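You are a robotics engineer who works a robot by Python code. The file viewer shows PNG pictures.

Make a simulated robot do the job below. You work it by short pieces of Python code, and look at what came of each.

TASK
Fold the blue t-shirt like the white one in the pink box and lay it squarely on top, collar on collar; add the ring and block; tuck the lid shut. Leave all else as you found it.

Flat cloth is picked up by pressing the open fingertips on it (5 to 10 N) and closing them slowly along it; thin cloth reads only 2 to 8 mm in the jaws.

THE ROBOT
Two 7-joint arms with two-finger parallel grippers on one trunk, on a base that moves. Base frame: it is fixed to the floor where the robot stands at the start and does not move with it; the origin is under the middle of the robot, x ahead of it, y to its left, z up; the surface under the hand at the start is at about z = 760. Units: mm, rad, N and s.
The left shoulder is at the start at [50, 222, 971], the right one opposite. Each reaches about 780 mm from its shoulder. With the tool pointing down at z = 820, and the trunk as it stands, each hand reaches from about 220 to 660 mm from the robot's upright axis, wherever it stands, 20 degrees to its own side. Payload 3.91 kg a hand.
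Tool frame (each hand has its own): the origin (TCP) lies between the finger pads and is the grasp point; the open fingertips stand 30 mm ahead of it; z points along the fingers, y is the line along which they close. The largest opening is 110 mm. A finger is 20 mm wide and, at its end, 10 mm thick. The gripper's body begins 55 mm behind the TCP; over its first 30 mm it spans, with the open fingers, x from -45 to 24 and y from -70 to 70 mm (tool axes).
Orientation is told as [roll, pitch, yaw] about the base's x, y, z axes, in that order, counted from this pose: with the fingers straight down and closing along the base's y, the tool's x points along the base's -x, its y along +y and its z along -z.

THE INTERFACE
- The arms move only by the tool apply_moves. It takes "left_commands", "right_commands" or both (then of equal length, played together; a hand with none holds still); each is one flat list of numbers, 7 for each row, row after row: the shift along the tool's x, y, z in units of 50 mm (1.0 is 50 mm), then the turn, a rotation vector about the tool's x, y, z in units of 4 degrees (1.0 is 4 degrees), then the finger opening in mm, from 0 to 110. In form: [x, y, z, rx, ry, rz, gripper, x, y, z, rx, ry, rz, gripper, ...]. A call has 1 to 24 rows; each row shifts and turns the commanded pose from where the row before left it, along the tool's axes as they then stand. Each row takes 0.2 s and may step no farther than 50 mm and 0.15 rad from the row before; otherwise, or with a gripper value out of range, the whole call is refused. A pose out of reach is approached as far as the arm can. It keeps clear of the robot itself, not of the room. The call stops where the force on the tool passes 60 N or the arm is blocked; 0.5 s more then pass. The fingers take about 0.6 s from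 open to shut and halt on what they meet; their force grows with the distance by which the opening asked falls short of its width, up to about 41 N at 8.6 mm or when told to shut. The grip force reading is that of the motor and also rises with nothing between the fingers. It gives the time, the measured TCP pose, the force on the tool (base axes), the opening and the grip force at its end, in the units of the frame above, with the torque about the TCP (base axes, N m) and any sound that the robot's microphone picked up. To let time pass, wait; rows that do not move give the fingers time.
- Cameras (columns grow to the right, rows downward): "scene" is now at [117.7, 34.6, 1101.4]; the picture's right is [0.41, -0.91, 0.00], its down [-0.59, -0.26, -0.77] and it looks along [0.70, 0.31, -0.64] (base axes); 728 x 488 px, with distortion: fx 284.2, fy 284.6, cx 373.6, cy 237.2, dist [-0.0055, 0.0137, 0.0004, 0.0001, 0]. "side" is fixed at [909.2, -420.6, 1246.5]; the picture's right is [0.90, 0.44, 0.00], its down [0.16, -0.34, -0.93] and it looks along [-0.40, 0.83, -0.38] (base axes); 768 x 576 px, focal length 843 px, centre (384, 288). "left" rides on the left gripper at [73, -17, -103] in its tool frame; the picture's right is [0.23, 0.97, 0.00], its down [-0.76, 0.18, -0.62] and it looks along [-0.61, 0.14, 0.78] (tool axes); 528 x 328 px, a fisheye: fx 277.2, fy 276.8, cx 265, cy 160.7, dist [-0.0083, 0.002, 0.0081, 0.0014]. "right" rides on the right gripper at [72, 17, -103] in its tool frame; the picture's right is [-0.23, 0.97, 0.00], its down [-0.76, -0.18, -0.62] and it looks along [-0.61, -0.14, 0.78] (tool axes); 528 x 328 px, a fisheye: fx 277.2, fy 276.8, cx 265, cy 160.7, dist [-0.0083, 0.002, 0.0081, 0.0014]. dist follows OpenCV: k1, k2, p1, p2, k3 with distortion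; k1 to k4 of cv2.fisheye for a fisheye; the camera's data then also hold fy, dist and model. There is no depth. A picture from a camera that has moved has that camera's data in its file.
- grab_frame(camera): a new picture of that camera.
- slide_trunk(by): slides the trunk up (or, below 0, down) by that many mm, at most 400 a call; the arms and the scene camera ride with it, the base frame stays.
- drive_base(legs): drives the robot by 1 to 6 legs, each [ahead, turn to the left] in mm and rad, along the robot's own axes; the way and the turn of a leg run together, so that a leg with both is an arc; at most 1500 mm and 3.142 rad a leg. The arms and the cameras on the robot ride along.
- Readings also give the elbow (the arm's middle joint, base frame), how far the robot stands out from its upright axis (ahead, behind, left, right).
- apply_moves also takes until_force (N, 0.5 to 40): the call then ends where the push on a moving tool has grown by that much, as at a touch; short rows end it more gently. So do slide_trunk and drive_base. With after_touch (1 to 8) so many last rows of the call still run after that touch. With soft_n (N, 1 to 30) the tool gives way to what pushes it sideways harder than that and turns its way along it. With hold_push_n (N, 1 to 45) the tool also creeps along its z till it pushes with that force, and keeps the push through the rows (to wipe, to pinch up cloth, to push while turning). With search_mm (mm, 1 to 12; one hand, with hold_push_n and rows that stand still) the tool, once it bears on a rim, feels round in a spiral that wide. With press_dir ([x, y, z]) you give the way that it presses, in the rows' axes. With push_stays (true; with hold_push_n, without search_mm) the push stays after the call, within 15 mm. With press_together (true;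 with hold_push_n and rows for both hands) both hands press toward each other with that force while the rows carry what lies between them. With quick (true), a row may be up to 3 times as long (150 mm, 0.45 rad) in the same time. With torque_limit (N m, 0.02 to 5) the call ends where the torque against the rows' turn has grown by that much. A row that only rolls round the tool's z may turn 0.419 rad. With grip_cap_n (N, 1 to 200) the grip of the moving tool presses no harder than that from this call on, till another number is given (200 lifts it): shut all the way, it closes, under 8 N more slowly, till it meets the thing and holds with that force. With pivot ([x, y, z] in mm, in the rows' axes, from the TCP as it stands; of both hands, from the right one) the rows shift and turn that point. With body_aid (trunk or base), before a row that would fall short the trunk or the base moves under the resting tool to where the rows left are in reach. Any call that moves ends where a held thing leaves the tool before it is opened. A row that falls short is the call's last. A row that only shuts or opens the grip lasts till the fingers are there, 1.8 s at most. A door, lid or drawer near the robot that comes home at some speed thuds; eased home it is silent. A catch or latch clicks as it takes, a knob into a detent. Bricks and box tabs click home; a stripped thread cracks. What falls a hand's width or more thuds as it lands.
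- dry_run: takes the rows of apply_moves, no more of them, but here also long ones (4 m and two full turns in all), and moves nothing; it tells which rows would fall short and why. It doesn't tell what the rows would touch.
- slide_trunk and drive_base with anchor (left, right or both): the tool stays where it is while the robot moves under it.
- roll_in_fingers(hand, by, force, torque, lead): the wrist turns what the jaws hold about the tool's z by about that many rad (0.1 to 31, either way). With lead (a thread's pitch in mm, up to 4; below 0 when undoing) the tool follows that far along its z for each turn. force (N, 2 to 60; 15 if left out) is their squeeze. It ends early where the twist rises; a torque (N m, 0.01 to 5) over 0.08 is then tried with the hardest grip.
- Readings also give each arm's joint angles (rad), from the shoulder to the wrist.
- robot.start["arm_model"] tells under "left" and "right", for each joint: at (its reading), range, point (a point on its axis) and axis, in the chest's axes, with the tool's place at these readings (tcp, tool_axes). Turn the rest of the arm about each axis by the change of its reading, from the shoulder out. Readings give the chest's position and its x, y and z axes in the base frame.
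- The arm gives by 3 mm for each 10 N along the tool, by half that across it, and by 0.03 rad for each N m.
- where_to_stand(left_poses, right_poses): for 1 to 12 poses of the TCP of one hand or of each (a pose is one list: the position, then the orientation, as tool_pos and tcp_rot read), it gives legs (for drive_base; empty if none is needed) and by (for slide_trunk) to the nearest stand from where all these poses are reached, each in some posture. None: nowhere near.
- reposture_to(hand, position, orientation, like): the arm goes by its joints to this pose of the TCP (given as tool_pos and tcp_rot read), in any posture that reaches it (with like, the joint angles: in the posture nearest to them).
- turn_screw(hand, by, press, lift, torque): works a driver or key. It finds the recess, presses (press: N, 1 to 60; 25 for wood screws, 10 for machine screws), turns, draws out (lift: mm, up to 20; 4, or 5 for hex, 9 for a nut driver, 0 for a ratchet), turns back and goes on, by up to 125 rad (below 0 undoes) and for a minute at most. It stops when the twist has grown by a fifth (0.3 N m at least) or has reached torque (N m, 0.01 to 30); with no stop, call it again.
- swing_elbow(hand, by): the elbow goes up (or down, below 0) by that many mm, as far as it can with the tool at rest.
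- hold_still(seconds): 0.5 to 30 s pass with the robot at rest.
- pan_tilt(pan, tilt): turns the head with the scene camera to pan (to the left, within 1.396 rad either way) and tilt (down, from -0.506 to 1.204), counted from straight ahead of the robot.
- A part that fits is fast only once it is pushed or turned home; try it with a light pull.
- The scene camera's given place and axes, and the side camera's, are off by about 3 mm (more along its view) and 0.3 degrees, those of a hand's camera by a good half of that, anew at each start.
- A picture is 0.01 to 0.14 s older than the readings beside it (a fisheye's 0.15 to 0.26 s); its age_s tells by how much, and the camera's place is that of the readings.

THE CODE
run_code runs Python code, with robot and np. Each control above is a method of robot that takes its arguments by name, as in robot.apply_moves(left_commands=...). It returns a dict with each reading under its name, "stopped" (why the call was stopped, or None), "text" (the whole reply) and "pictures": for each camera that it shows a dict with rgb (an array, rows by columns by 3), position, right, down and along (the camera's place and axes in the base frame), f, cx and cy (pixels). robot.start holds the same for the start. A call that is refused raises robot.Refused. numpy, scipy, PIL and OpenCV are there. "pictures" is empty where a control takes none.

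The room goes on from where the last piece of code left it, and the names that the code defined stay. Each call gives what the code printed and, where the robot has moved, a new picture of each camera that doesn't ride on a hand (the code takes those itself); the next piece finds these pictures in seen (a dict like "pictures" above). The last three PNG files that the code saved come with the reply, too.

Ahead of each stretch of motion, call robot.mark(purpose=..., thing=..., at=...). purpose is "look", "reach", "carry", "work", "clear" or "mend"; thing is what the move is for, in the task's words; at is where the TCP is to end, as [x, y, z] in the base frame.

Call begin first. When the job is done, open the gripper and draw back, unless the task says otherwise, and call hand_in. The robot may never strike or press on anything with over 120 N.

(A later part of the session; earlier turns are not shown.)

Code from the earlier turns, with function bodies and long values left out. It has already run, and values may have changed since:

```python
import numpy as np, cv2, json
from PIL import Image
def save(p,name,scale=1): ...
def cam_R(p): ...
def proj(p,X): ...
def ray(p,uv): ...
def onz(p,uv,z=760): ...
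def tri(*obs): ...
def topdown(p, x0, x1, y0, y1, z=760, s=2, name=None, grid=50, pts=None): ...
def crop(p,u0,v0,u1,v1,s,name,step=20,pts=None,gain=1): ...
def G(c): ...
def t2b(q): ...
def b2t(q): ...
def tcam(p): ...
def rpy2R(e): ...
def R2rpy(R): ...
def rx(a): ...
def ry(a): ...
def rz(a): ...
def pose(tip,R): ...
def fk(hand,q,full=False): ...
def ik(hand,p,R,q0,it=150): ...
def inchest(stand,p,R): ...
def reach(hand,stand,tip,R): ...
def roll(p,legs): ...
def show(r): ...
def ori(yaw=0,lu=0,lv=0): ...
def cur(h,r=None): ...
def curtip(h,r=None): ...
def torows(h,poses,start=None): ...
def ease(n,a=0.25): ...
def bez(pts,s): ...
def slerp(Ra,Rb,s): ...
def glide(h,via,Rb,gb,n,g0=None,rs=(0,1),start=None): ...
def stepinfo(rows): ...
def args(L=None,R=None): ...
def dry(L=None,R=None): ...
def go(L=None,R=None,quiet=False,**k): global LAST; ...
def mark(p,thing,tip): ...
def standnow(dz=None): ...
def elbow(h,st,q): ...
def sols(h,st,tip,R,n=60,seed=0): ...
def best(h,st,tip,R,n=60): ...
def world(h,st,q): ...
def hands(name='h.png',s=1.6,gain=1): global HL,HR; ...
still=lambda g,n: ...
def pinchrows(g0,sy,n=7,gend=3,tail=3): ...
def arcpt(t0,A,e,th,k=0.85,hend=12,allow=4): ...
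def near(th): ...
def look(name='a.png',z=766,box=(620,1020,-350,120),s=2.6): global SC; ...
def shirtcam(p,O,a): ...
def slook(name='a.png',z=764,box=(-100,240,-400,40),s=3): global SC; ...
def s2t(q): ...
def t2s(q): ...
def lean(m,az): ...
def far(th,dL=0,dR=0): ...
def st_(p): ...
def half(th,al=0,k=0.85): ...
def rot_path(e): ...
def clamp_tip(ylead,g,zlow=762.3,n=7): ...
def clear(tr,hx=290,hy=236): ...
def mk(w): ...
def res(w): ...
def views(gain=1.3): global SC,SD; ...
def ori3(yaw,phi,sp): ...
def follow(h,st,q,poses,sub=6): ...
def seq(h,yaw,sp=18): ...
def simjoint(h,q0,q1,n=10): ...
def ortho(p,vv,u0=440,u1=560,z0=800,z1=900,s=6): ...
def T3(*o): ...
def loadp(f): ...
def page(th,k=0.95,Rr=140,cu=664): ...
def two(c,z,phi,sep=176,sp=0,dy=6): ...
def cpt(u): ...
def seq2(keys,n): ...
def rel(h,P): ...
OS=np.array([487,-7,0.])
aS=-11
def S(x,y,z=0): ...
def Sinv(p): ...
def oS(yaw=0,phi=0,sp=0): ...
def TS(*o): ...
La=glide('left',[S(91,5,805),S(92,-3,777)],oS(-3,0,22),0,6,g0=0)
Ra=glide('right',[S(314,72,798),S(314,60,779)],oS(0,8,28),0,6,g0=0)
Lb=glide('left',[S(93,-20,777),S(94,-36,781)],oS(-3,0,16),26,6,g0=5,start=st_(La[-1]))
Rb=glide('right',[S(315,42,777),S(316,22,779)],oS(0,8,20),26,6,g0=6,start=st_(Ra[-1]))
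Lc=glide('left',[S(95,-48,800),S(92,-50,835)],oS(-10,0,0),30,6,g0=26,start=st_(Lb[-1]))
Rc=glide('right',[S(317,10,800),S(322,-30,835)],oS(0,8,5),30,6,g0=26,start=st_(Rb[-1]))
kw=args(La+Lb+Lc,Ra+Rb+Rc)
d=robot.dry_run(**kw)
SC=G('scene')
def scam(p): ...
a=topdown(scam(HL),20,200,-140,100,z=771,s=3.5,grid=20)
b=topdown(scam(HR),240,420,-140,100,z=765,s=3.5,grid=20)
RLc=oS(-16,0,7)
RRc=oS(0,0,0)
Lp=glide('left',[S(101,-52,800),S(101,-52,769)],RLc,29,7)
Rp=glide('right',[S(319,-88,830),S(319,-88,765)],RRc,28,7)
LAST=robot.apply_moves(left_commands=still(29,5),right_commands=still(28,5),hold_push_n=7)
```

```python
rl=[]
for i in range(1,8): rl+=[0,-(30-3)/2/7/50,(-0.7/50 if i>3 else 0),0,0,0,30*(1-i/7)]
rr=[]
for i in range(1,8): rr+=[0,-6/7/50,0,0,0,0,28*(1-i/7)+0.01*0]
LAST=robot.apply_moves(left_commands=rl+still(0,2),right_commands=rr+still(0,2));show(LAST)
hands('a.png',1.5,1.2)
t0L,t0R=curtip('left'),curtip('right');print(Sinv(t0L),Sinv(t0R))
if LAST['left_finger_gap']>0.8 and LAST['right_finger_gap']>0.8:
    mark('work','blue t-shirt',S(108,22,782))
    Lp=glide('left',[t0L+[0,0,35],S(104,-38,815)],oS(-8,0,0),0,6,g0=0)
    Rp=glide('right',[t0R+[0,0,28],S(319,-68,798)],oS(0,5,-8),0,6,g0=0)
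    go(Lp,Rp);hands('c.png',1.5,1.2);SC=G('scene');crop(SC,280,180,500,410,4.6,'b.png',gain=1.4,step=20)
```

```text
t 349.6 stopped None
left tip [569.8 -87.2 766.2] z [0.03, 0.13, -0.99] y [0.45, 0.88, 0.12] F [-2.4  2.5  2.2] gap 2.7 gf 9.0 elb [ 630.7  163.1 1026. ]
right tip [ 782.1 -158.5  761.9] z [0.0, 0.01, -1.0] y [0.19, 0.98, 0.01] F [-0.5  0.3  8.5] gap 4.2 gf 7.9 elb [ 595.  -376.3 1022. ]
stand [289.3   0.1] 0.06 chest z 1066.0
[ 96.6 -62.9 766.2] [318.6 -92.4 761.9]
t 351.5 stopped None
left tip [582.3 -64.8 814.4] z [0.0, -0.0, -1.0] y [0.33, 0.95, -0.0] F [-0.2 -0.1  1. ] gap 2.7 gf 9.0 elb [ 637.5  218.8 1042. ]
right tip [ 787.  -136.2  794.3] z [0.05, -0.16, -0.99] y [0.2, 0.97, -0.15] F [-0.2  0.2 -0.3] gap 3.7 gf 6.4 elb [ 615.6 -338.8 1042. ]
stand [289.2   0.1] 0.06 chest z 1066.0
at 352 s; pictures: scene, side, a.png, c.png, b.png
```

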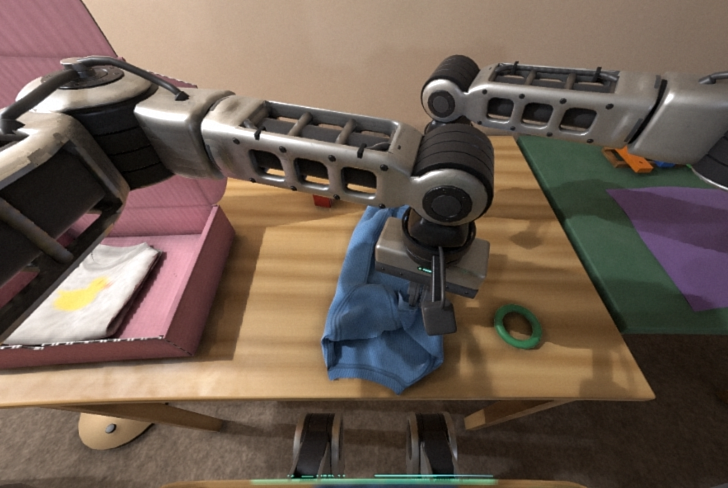

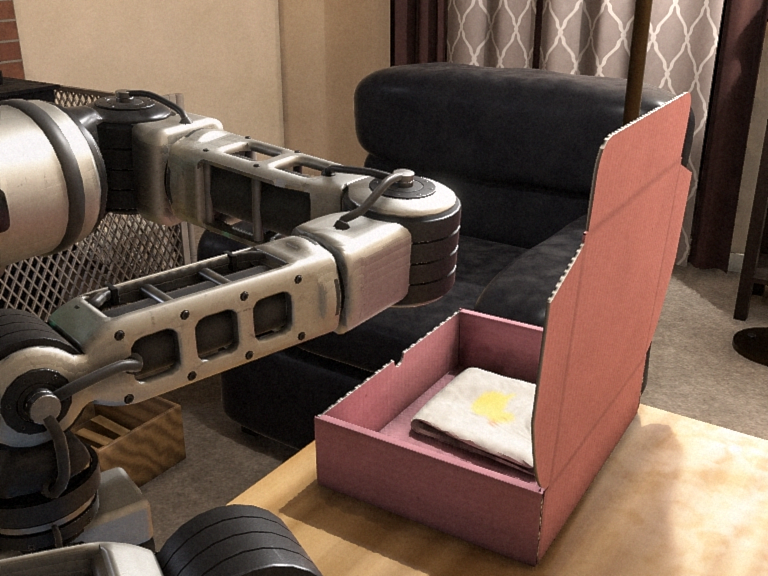

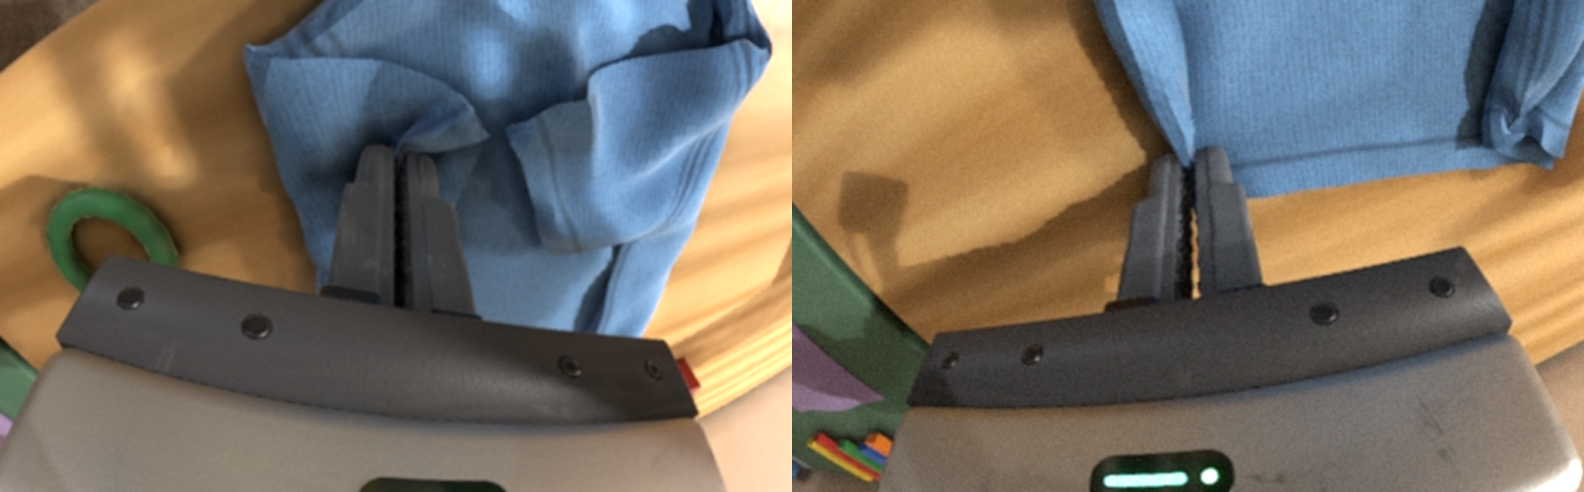

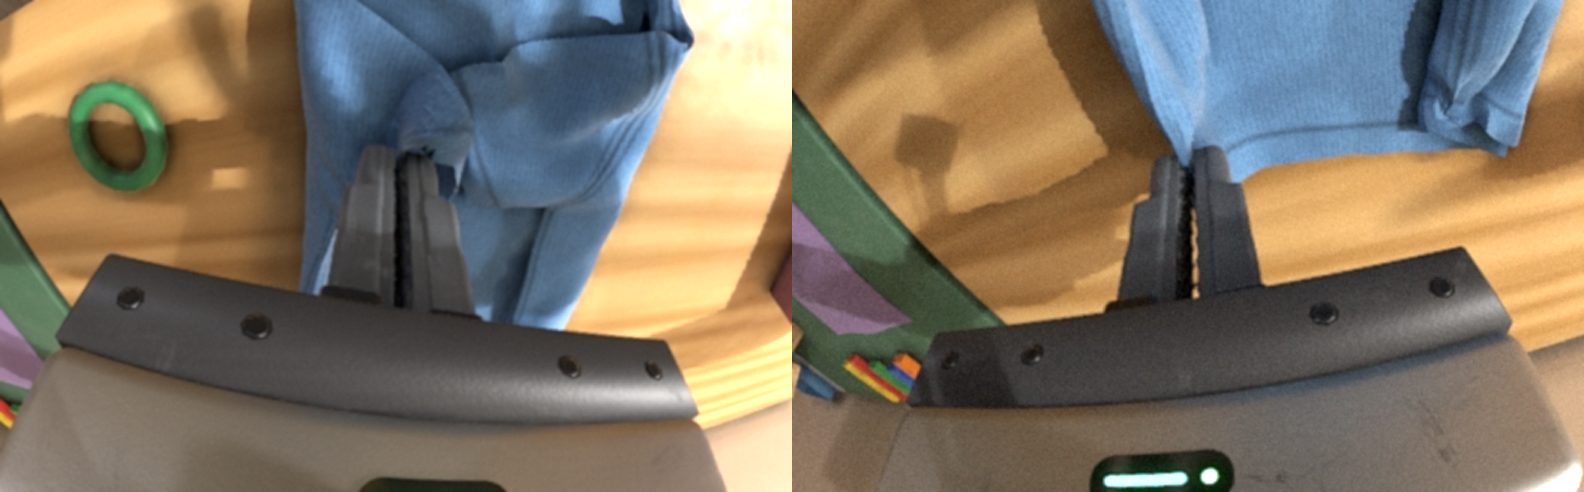

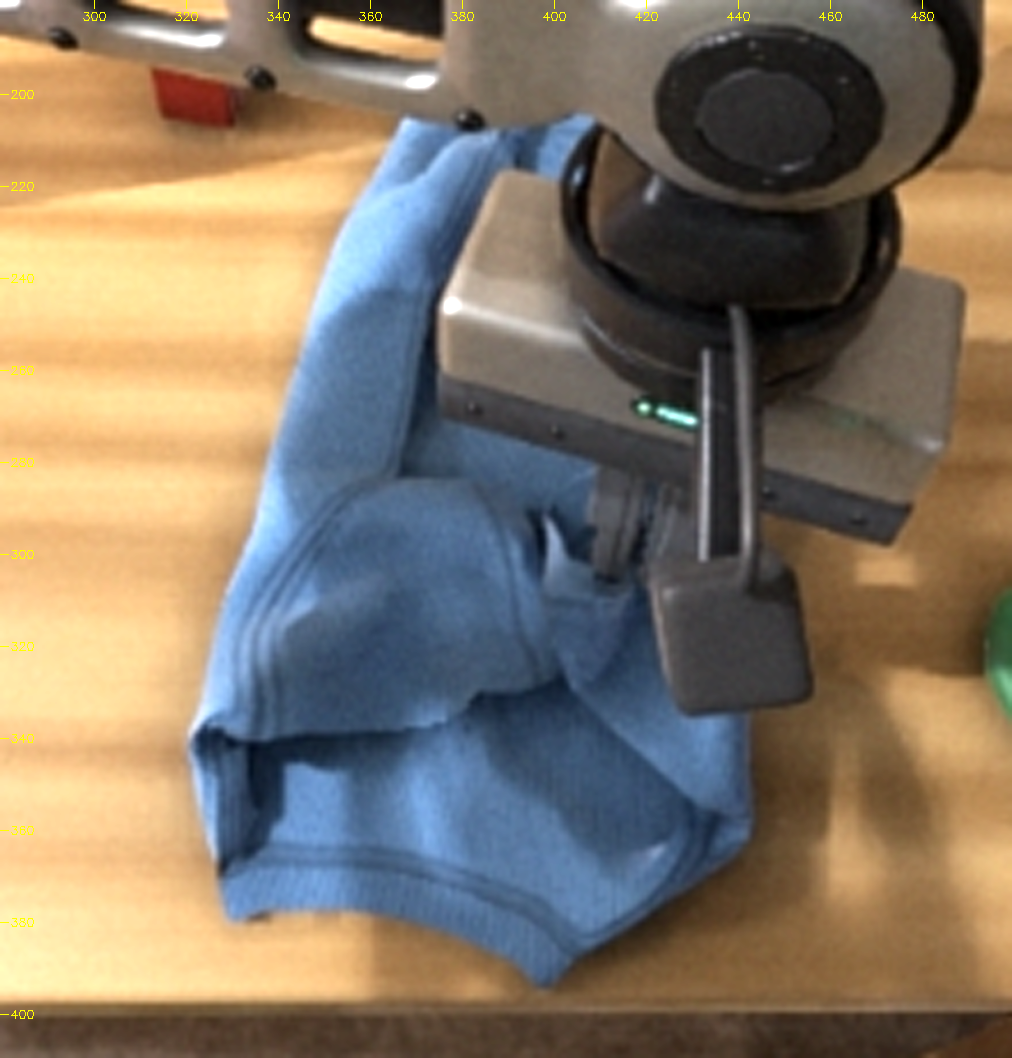

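```python
print([Sinv(p) for p in onz(tcam(SC),[(331,379),(398,394),(321,342),(328,312),(336,288),(352,234),(367,206),(443,358)],768)])
print([Sinv(p) for p in onz(tcam(HR),[(476,102),(486,65),(514,0)],768)])
```

```text
[array([ -5.1,  59.9, 768. ]), array([ -5.7, -29.7, 768. ]), array([ 38.8,  87.6, 768. ]), array([ 84.3,  90.8, 768. ]), array([126.3,  89.9, 768. ]), array([240.7,  91. , 768. ]), array([317.5,  78.4, 768. ]), array([ 49.9, -84.7, 768. ])]
[array([341.4,  72. , 768. ]), array([312.8,  74.2, 768. ]), array([268.7,  89.5, 768. ])]
at 352 s; pictures: none, as the robot has not moved
```

```python
La=glide('left',[S(108,15,826),S(109,27,789)],oS(0,0,-18),0,8,g0=0)
Ra=glide('right',[S(320,-42,800),S(320,-27,779)],oS(0,10,-26),0,8,g0=0)
Lb=glide('left',[S(110,42,790),S(110,54,795)],oS(0,0,-14),24,5,g0=5,start=st_(La[-1]))
Rb=glide('right',[S(321,-10,776),S(322,6,778)],oS(0,10,-18),24,5,g0=6,start=st_(Ra[-1]))
Lc=glide('left',[S(110,66,830),S(110,130,860)],oS(0,0,-5),30,8,g0=24,start=st_(Lb[-1]))
Rc=glide('right',[S(326,14,815),S(335,0,850)],oS(0,10,0),30,8,g0=24,start=st_(Rb[-1]))
kw=args(La+Lb+Lc,Ra+Rb+Rc);d=robot.dry_run(**kw);print(d['text'],{k:stepinfo(v) for k,v in kw.items()})
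if 'every row' in d['text']:
    go(La,Ra,quiet=True);hands('c.png',1.5,1.2)
    SC=G('scene');crop(SC,280,180,500,410,4.6,'b.png',gain=1.4,step=20)
    print([Sinv(p) for p in onz(tcam(SC),[(331,379),(398,394)],768)])
```

```text
every row is in reach {'left_commands': (np.float64(16.7), np.float64(0.057)), 'right_commands': (np.float64(13.0), np.float64(0.054))}
[array([ -5. ,  60.1, 768. ]), array([ -5.6, -29.6, 768. ])]
at 354 s; pictures: scene, side, c.png, b.png
```

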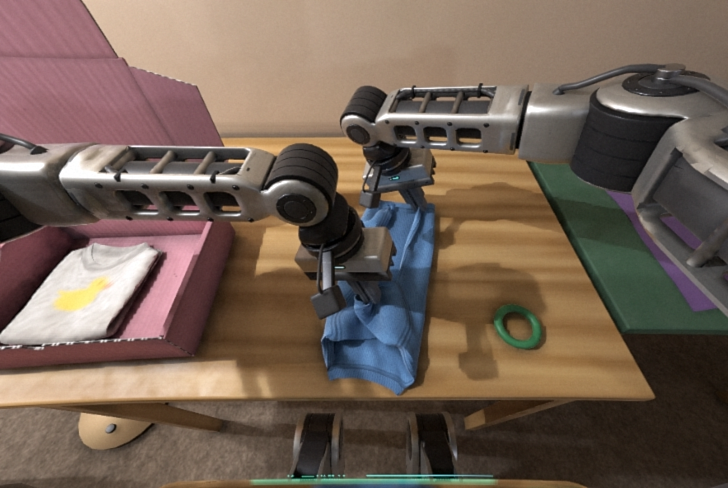

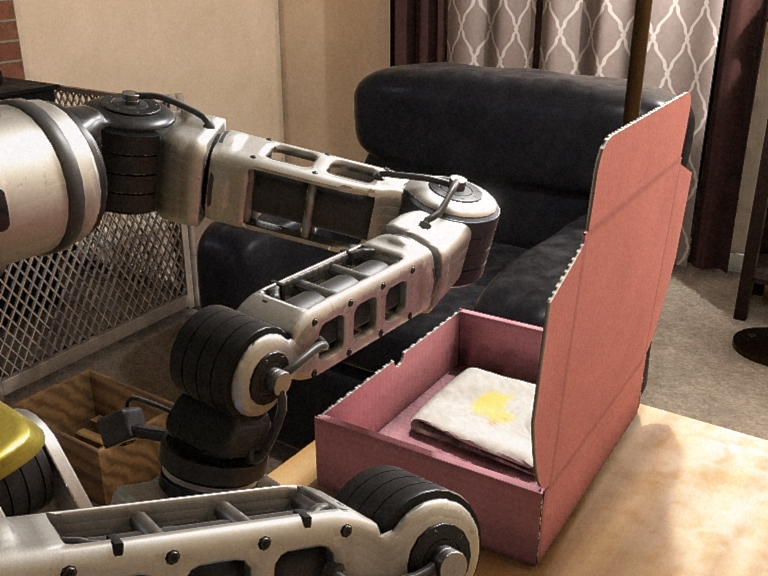

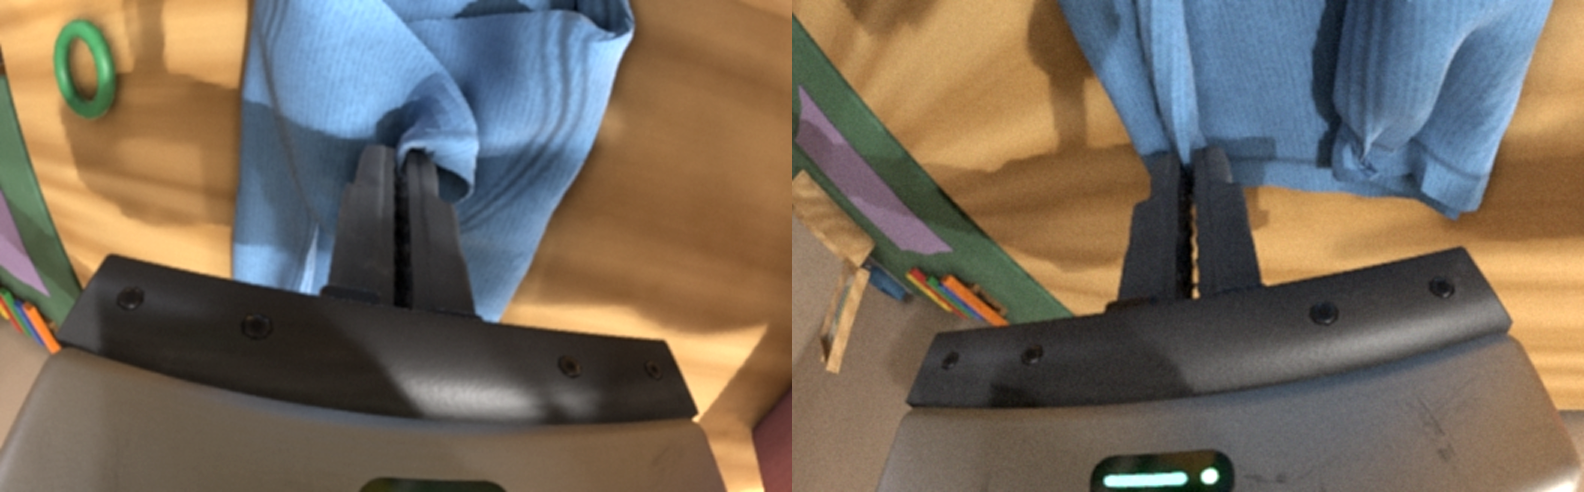

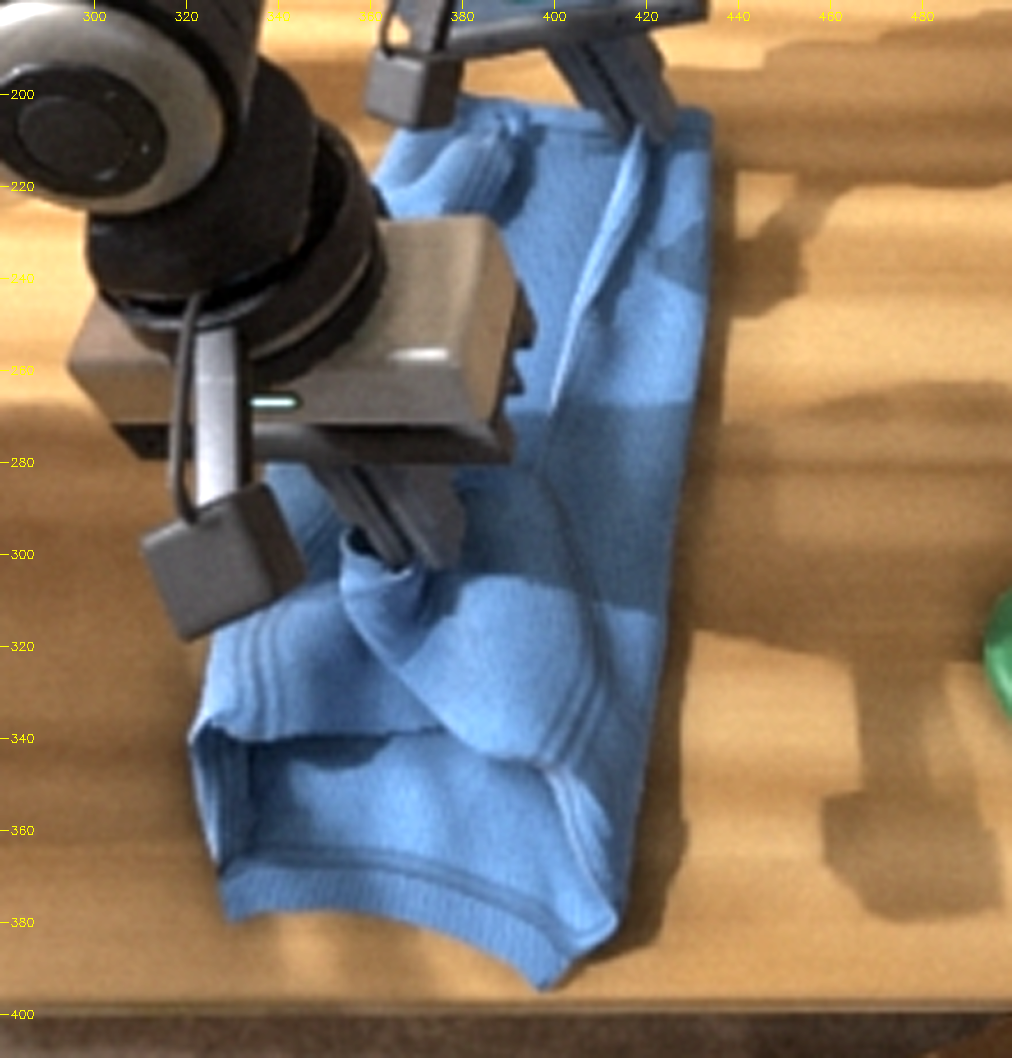

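```python
mark('clear','blue t-shirt',S(110,130,860))
go(Lb+Lc,Rb+Rc)
hands('c.png',1.5,1.2);SC=G('scene');crop(SC,280,180,500,410,4.6,'b.png',gain=1.4,step=20)
topdown(scam(SC),-30,370,-120,140,z=769,s=3,grid=20,name='a.png');
```

```text
t 356.8 stopped None
left tip [619.3 100.  859.9] z [-0.02, -0.09, -1.0] y [0.19, 0.98, -0.09] F [-1.2 -0.5  0.9] gap 29.8 gf 0.0 elb [ 574.   404.4 1061. ]
right tip [816.1 -71.2 850.2] z [0.17, -0.04, -0.99] y [0.19, 0.98, -0.01] F [-2.5 -0.2  0.8] gap 29.8 gf 0.1 elb [ 627.1 -307.7 1064. ]
stand [289.2   0.1] 0.06 chest z 1067.7
at 357 s; pictures: scene, side, c.png, b.png, a.png
```

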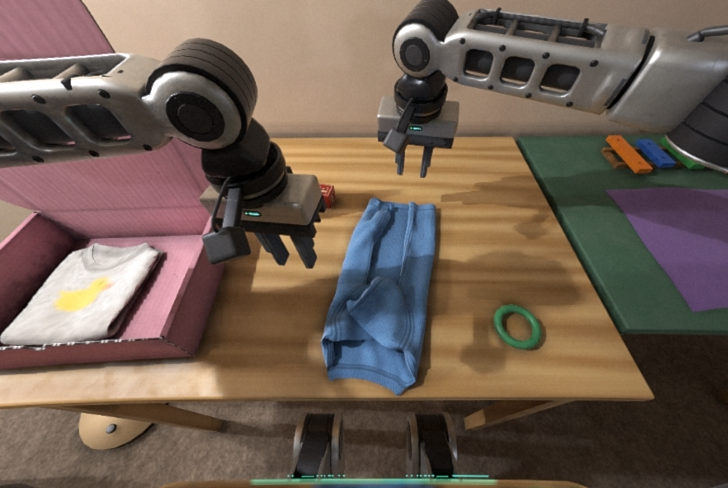

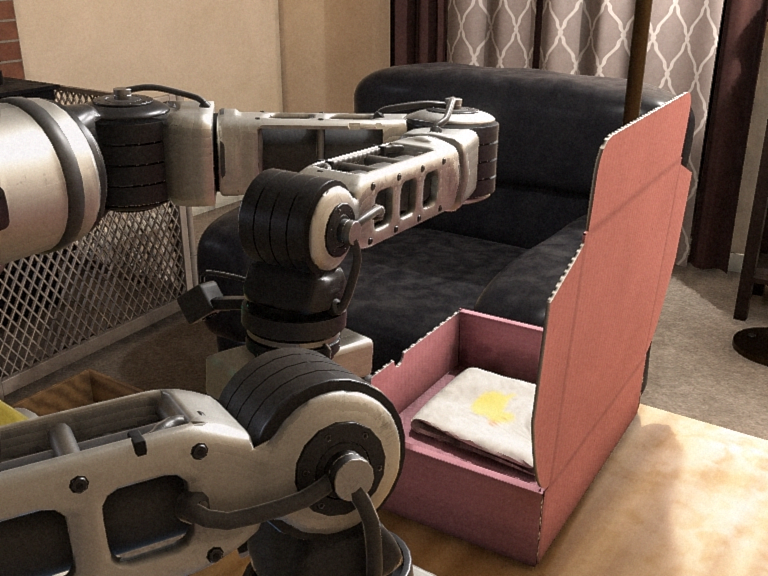

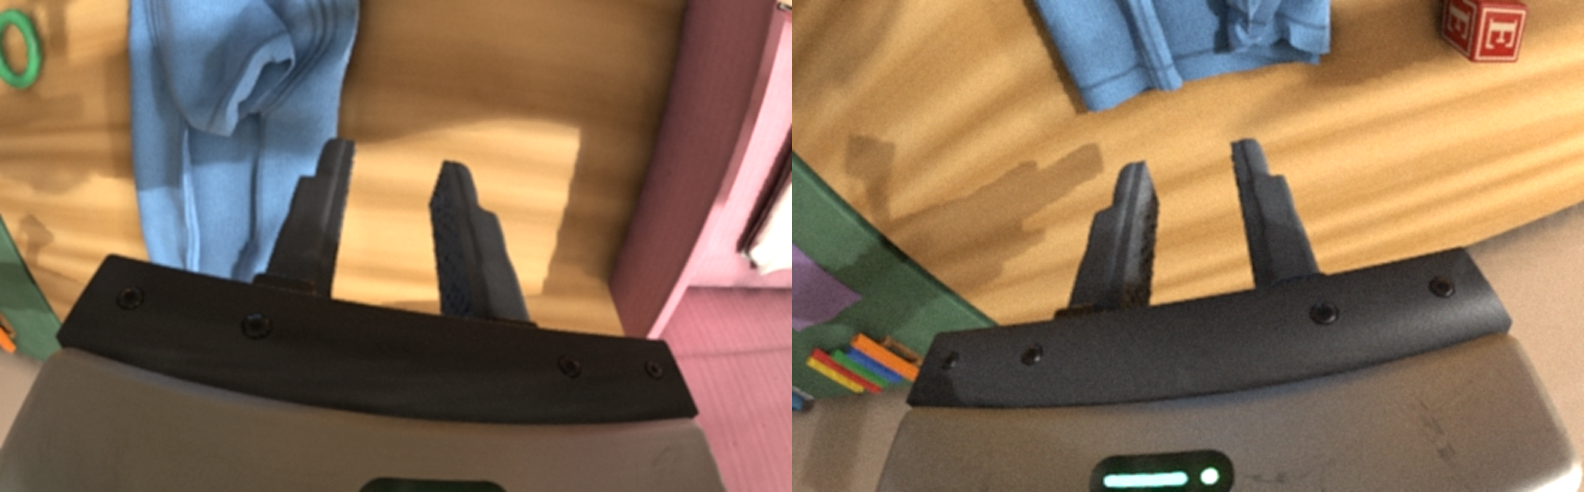

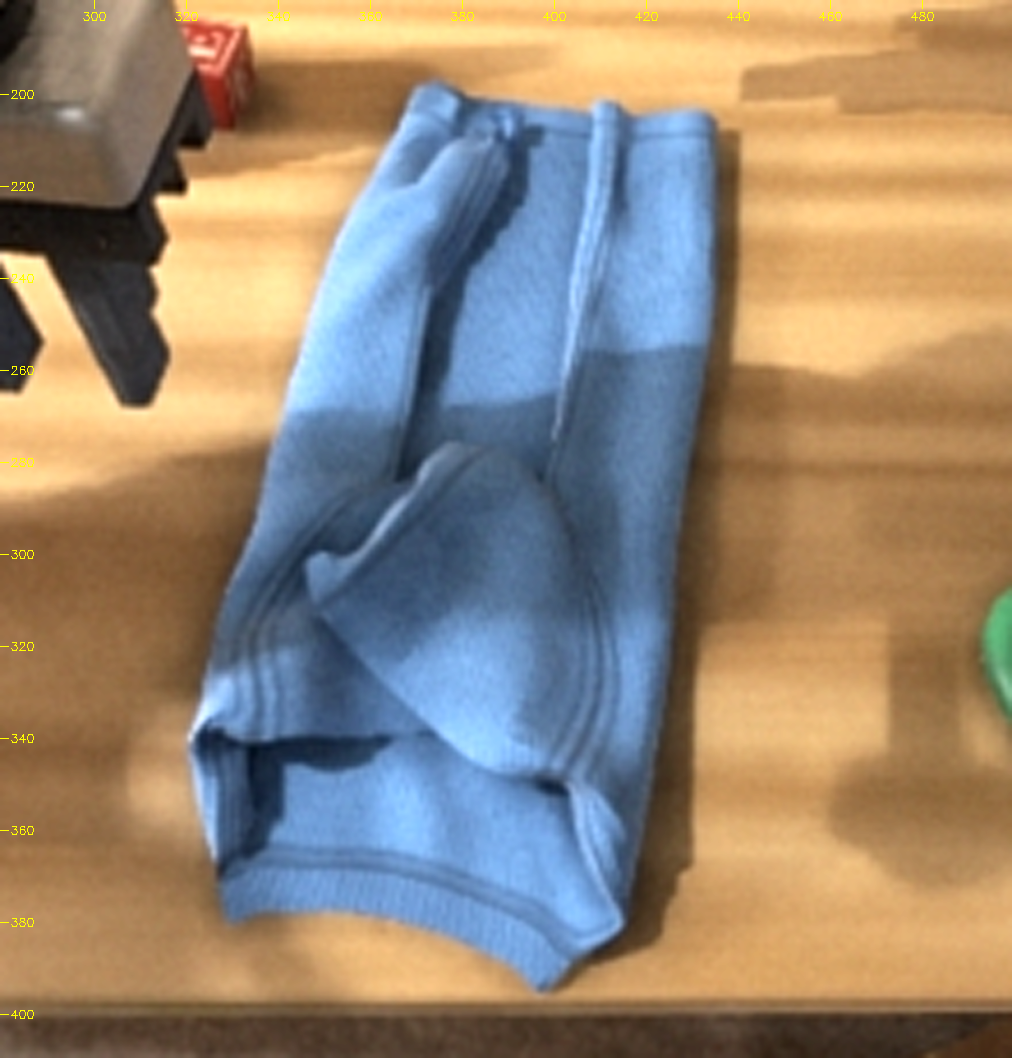

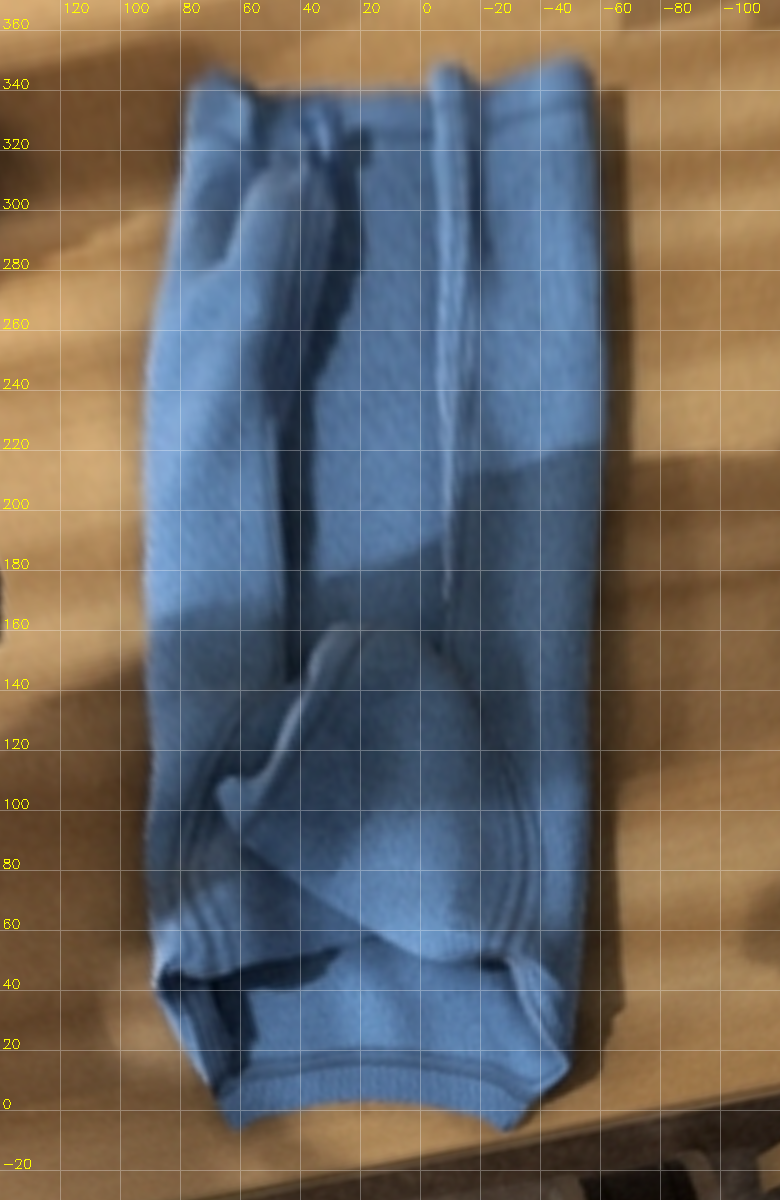

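```python
mark('reach','blue t-shirt',S(330,12,765))
RLh=oS(-90,3,-11);RRh=oS(90,3,9)
Lp=glide('left',[S(220,95,880),S(328,64,860),S(329,62,800)],RLh,34,18,rs=(0,0.95))
Rp=glide('right',[S(335,-70,870),S(332,-45,850),S(331,-37,800)],RRh,34,18,rs=(0,0.9))
kw=args(Lp,Rp);d=robot.dry_run(**kw);print(d['text'],{k:stepinfo(v) for k,v in kw.items()})
# clearance between the two grippers along the way
def gpts(tip,R_):
    P=[]
    for zb,(x0,x1,yy) in {0:(-10,10,30),85:(-45,24,70),115:(-57,24,70),150:(-57,30,70),220:(-45,45,45)}.items():
        for x in np.linspace(x0,x1,4):
            for y in np.linspace(-yy,yy,7): P.append([x,y,-zb])
    P+= [[73+dx,dy,-133+dz] for dx in(-20,25) for dy in(-42,0,42) for dz in (-25,25)]
    return t2b(tip)+np.array(P)@R_.T
from scipy.spatial.distance import cdist
def gclear(L,R): return [round(cdist(gpts(l[0],l[1]),gpts(r[0],r[1])).min()) for l,r in zip(L,R)]
print(gclear(Lp,Rp))
st=standnow()
for x in follow('left',st,np.array(LAST['left_joint angles']),[(curtip('left'),cur('left')[1])]+[p[:2] for p in Lp[2::3]]+[(S(329,62,763),RLh)])[-2:]:print(x)
```

```text
every row is in reach {'left_commands': (np.float64(19.2), np.float64(0.123)), 'right_commands': (np.float64(8.2), np.float64(0.129))}
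[53, 52, 52, 56, 66, 62, 58, 60, 53, 38, 25, 20, 22, 29, 30, 29, 27, 27]
([1.47, 0.19, -1.58, 1.14, 1.6, -1.33, -0.84], np.float64(0.0), np.float64(0.0), [635.0, 256.0, 1037.0])
([1.39, 0.18, -1.57, 1.1, 1.53, -1.3, -0.86], np.float64(0.1), np.float64(0.0), [632.0, 252.0, 1013.0])
at 357 s; pictures: scene, side
```

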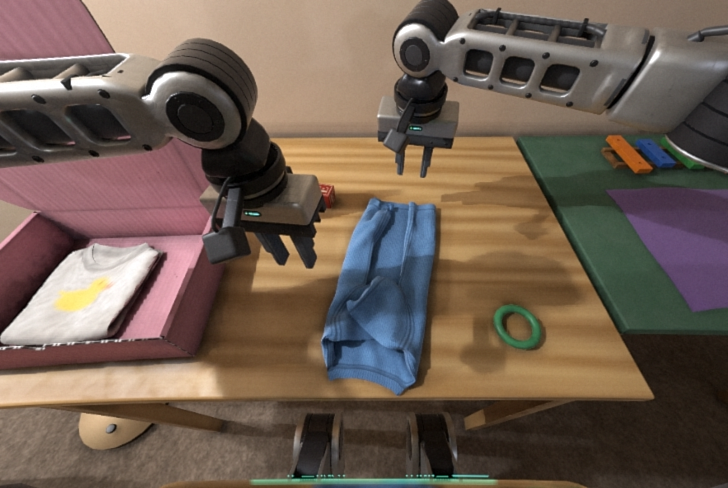

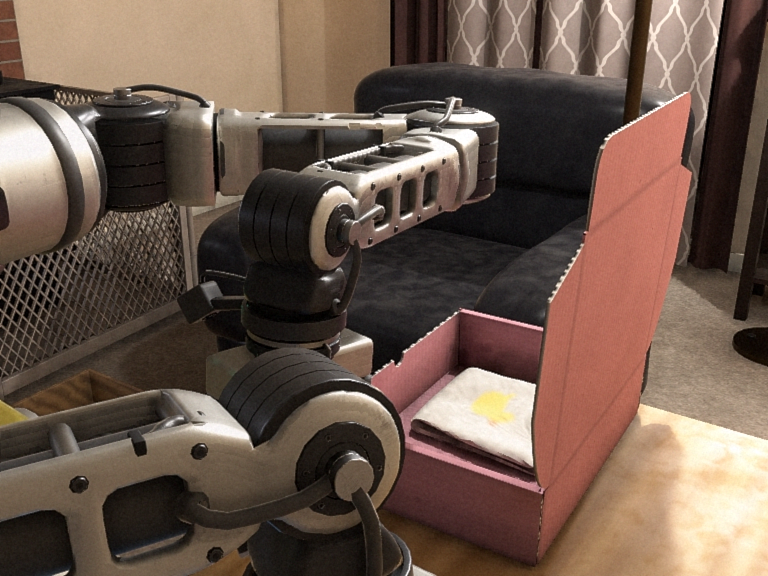

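```python
go(Lp,Rp);hands('c.png',1.5,1.2)
a=topdown(scam(HL),270,390,0,120,z=768,s=5,grid=20);b=topdown(scam(HR),270,390,-90,30,z=768,s=5,grid=20)
Image.fromarray(np.clip(np.hstack([a*1.1,b*1.3]),0,255).astype(np.uint8)).save('a.png')
```

```text
t 360.7 stopped None
left tip [822.4  -8.5 799.7] z [0.02, -0.2, -0.98] y [0.98, -0.19, 0.06] F [-0.5  0.2  2.4] gap 32.6 gf 0.0 elb [ 632.8  256.5 1024. ]
right tip [ 804.8 -106.   799.2] z [0.08, 0.15, -0.99] y [-0.98, 0.19, -0.05] F [-1.6 -0.9  1.8] gap 32.8 gf 0.0 elb [ 604.7 -360.6 1033. ]
stand [289.2   0.1] 0.06 chest z 1067.1
at 361 s; pictures: scene, side, c.png, a.png
```

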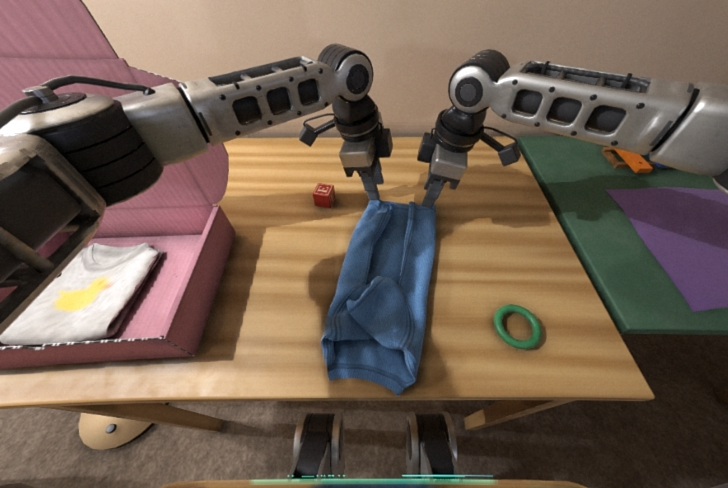

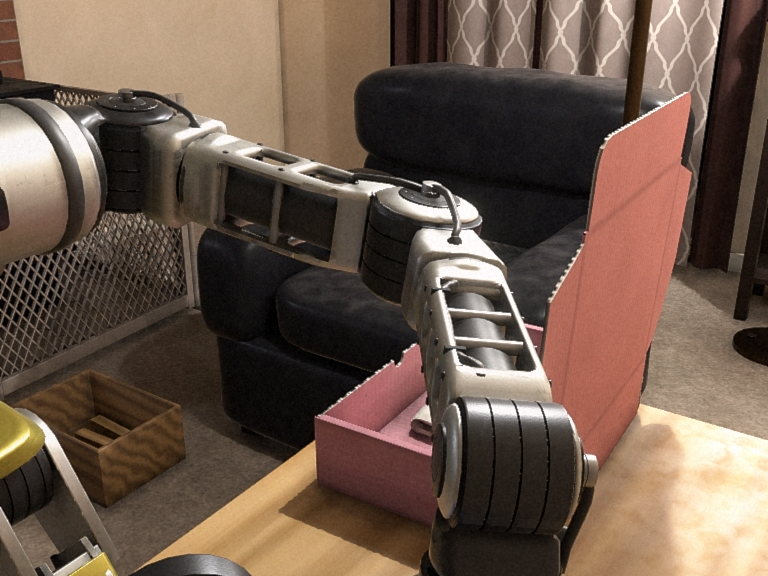

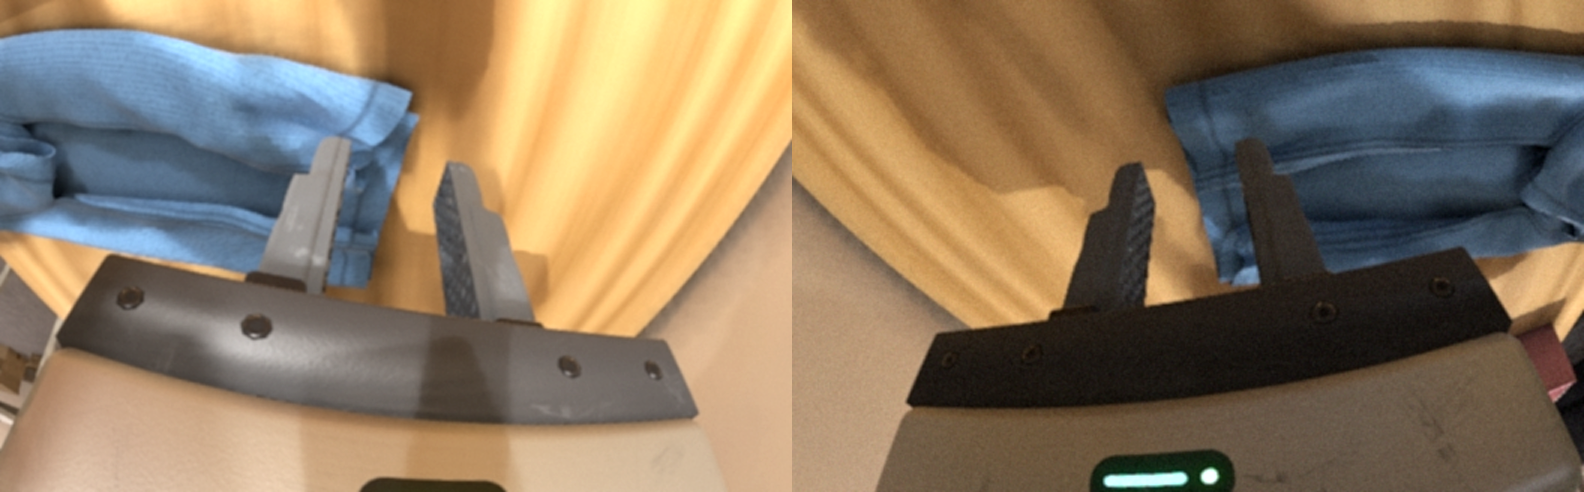

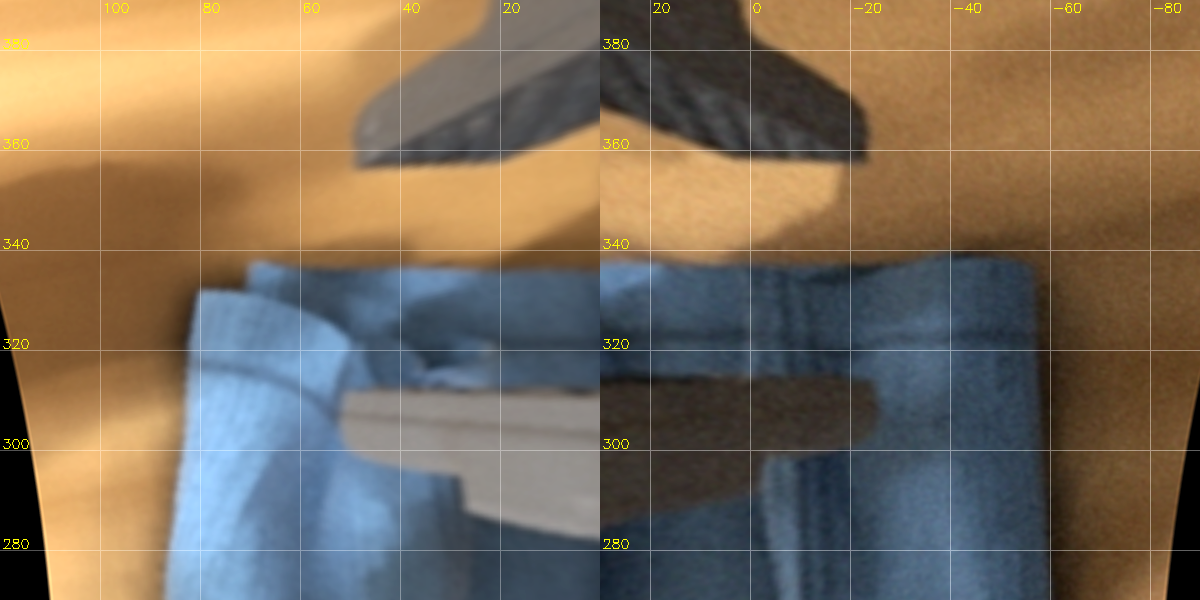

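```python
Lp=glide('left',[S(324.5,62,766)],RLh,33,4);Rp=glide('right',[S(325.5,-36,766)],RRh,33,4)
go(Lp,Rp,quiet=True)
LAST=robot.apply_moves(left_commands=still(33,5),right_commands=still(33,5),hold_push_n=8);show(LAST)
hands('a.png',1.5,1.2)
if min(LAST['left_wrist_force'][2],LAST['right_wrist_force'][2])>3.5:
    LAST=robot.apply_moves(left_commands=pinchrows(33,0.5,8,gend=5),right_commands=pinchrows(33,-0.5,8,gend=5),hold_push_n=7);show(LAST)
    hands('b.png',1.5,1.2)
print(Sinv(curtip('left')),Sinv(curtip('right')))
```

```text
t 363.5 stopped None
left tip [817.2  -8.4 765.9] z [0.01, -0.19, -0.98] y [0.98, -0.18, 0.05] F [-0.2  0.4  8.3] gap 32.6 gf 0.1 elb [ 631.2  253.2 1009. ]
right tip [ 799.7 -103.9  765.6] z [0.08, 0.15, -0.99] y [-0.98, 0.19, -0.05] F [-4.3 -2.7  6.4] gap 32.8 gf 0.0 elb [ 603.4 -358.8 1019. ]
stand [289.3   0.1] 0.06 chest z 1067.0
t 372.9 stopped None
left tip [823.5 -10.  765.2] z [0.0, -0.19, -0.98] y [0.98, -0.19, 0.04] F [-2.9  1.1  7.1] gap 4.4 gf 7.3 elb [ 632.3  246.3 1009. ]
right tip [ 806.7 -103.2  764.9] z [0.09, 0.15, -0.99] y [-0.98, 0.19, -0.06] F [-3.7 -2.3  6.5] gap 3.6 gf 16.0 elb [ 605.  -355.5 1018. ]
stand [289.2   0.1] 0.06 chest z 1066.9
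[330.9  61.2 765.2] [332.2 -33.4 764.9]
at 373 s; pictures: scene, side, a.png, b.png
```

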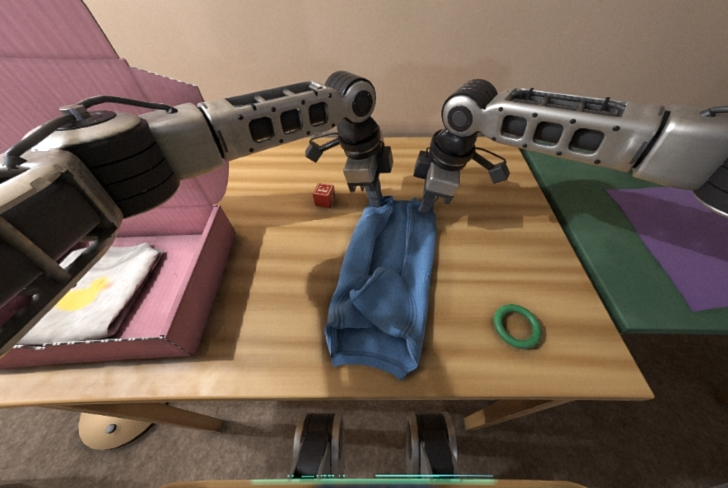

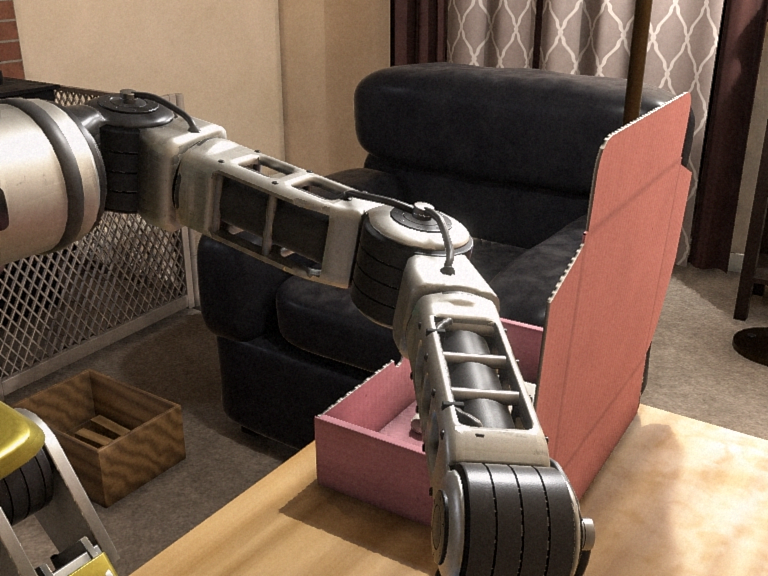

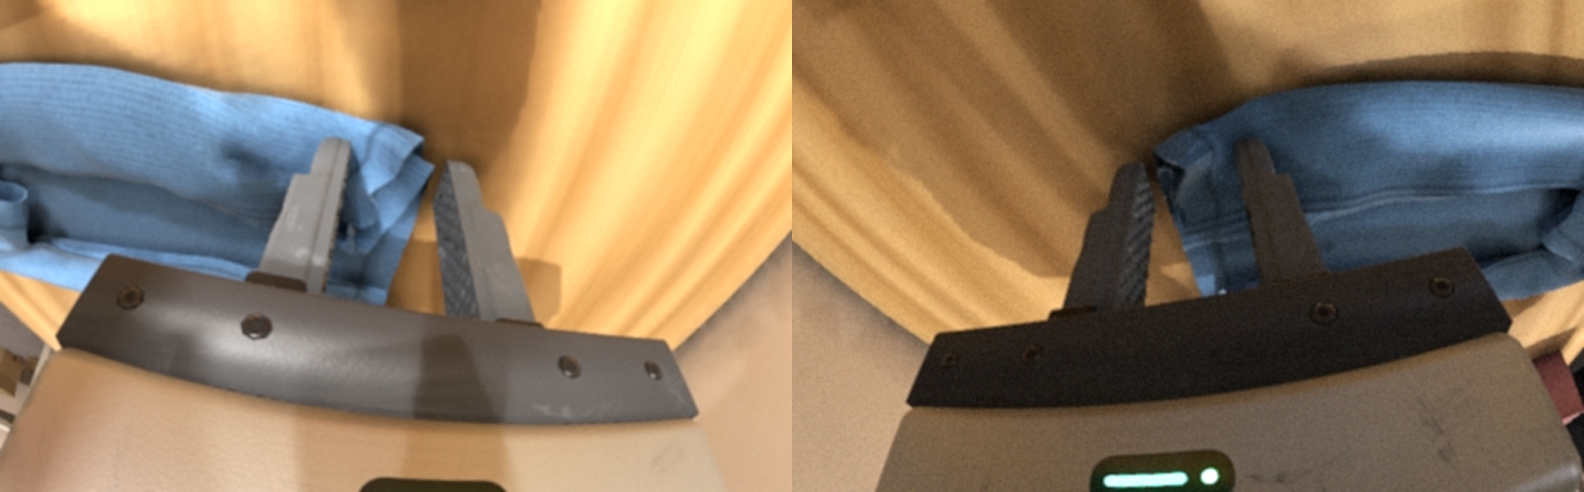

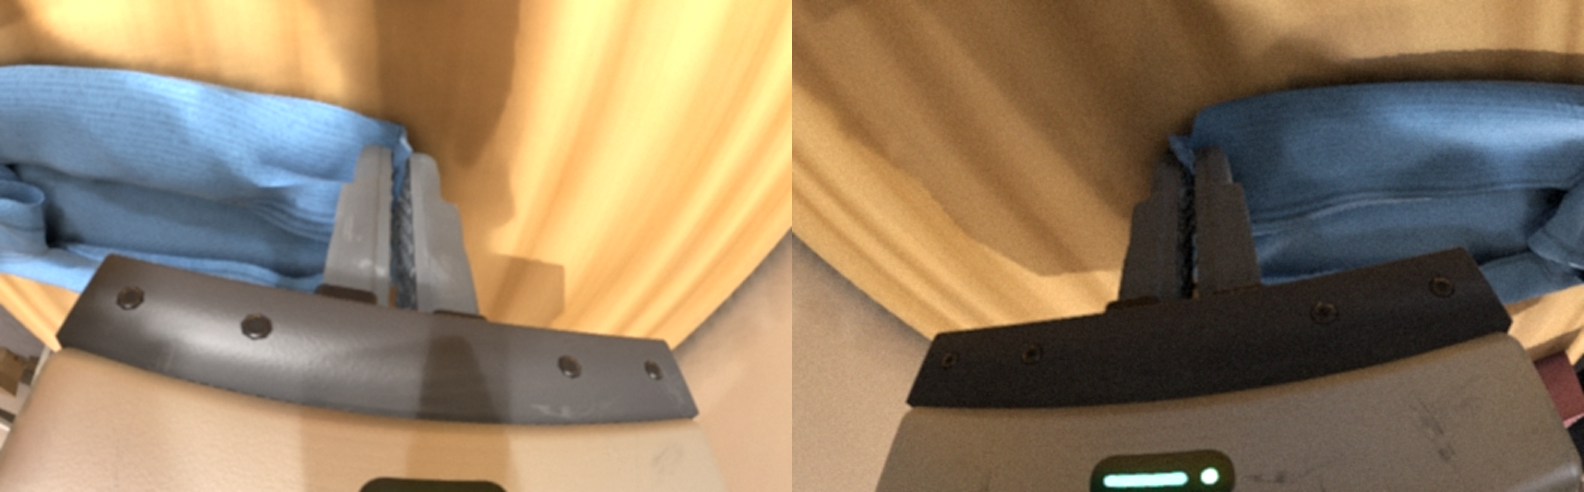

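```python
mark('work','blue t-shirt',S(54,14,790))
Lp=glide('left',[S(326,62,830),S(283,63,876)],oS(-90,8,-11),0,8,g0=0)
Rp=glide('right',[S(327,-33,830),S(284,-33,876)],oS(90,8,10),0,8,g0=0)
go(Lp,Rp,quiet=True)
LAST=robot.drive_base(legs=[[-185.0,float(np.radians(4.8))]]);show(LAST)
print(Sinv(curtip('left')),Sinv(curtip('right')))
hands('b.png',1.5,1.2);SC=G('scene');crop(SC,300,170,500,330,5.2,'a.png',gain=1.4,step=20)
```

```text
t 376.9 stopped None
left tip [591.6  34.9 873.6] z [0.12, -0.21, -0.97] y [0.98, -0.1, 0.14] F [-0.4 -0.8  1.1] gap 4.2 gf 7.3 elb [ 415.   325.7 1060. ]
right tip [583.4 -62.3 872.8] z [0.15, 0.15, -0.98] y [-0.98, 0.11, -0.14] F [-1.3 -1.7  1.5] gap 3.6 gf 15.5 elb [ 443.4 -363.8 1069. ]
stand [108.3  -9.8] 5.1 chest z 1068.0
[ 94.7  61.1 873.6] [105.2 -35.9 872.8]
at 377 s; pictures: scene, side, b.png, a.png
```

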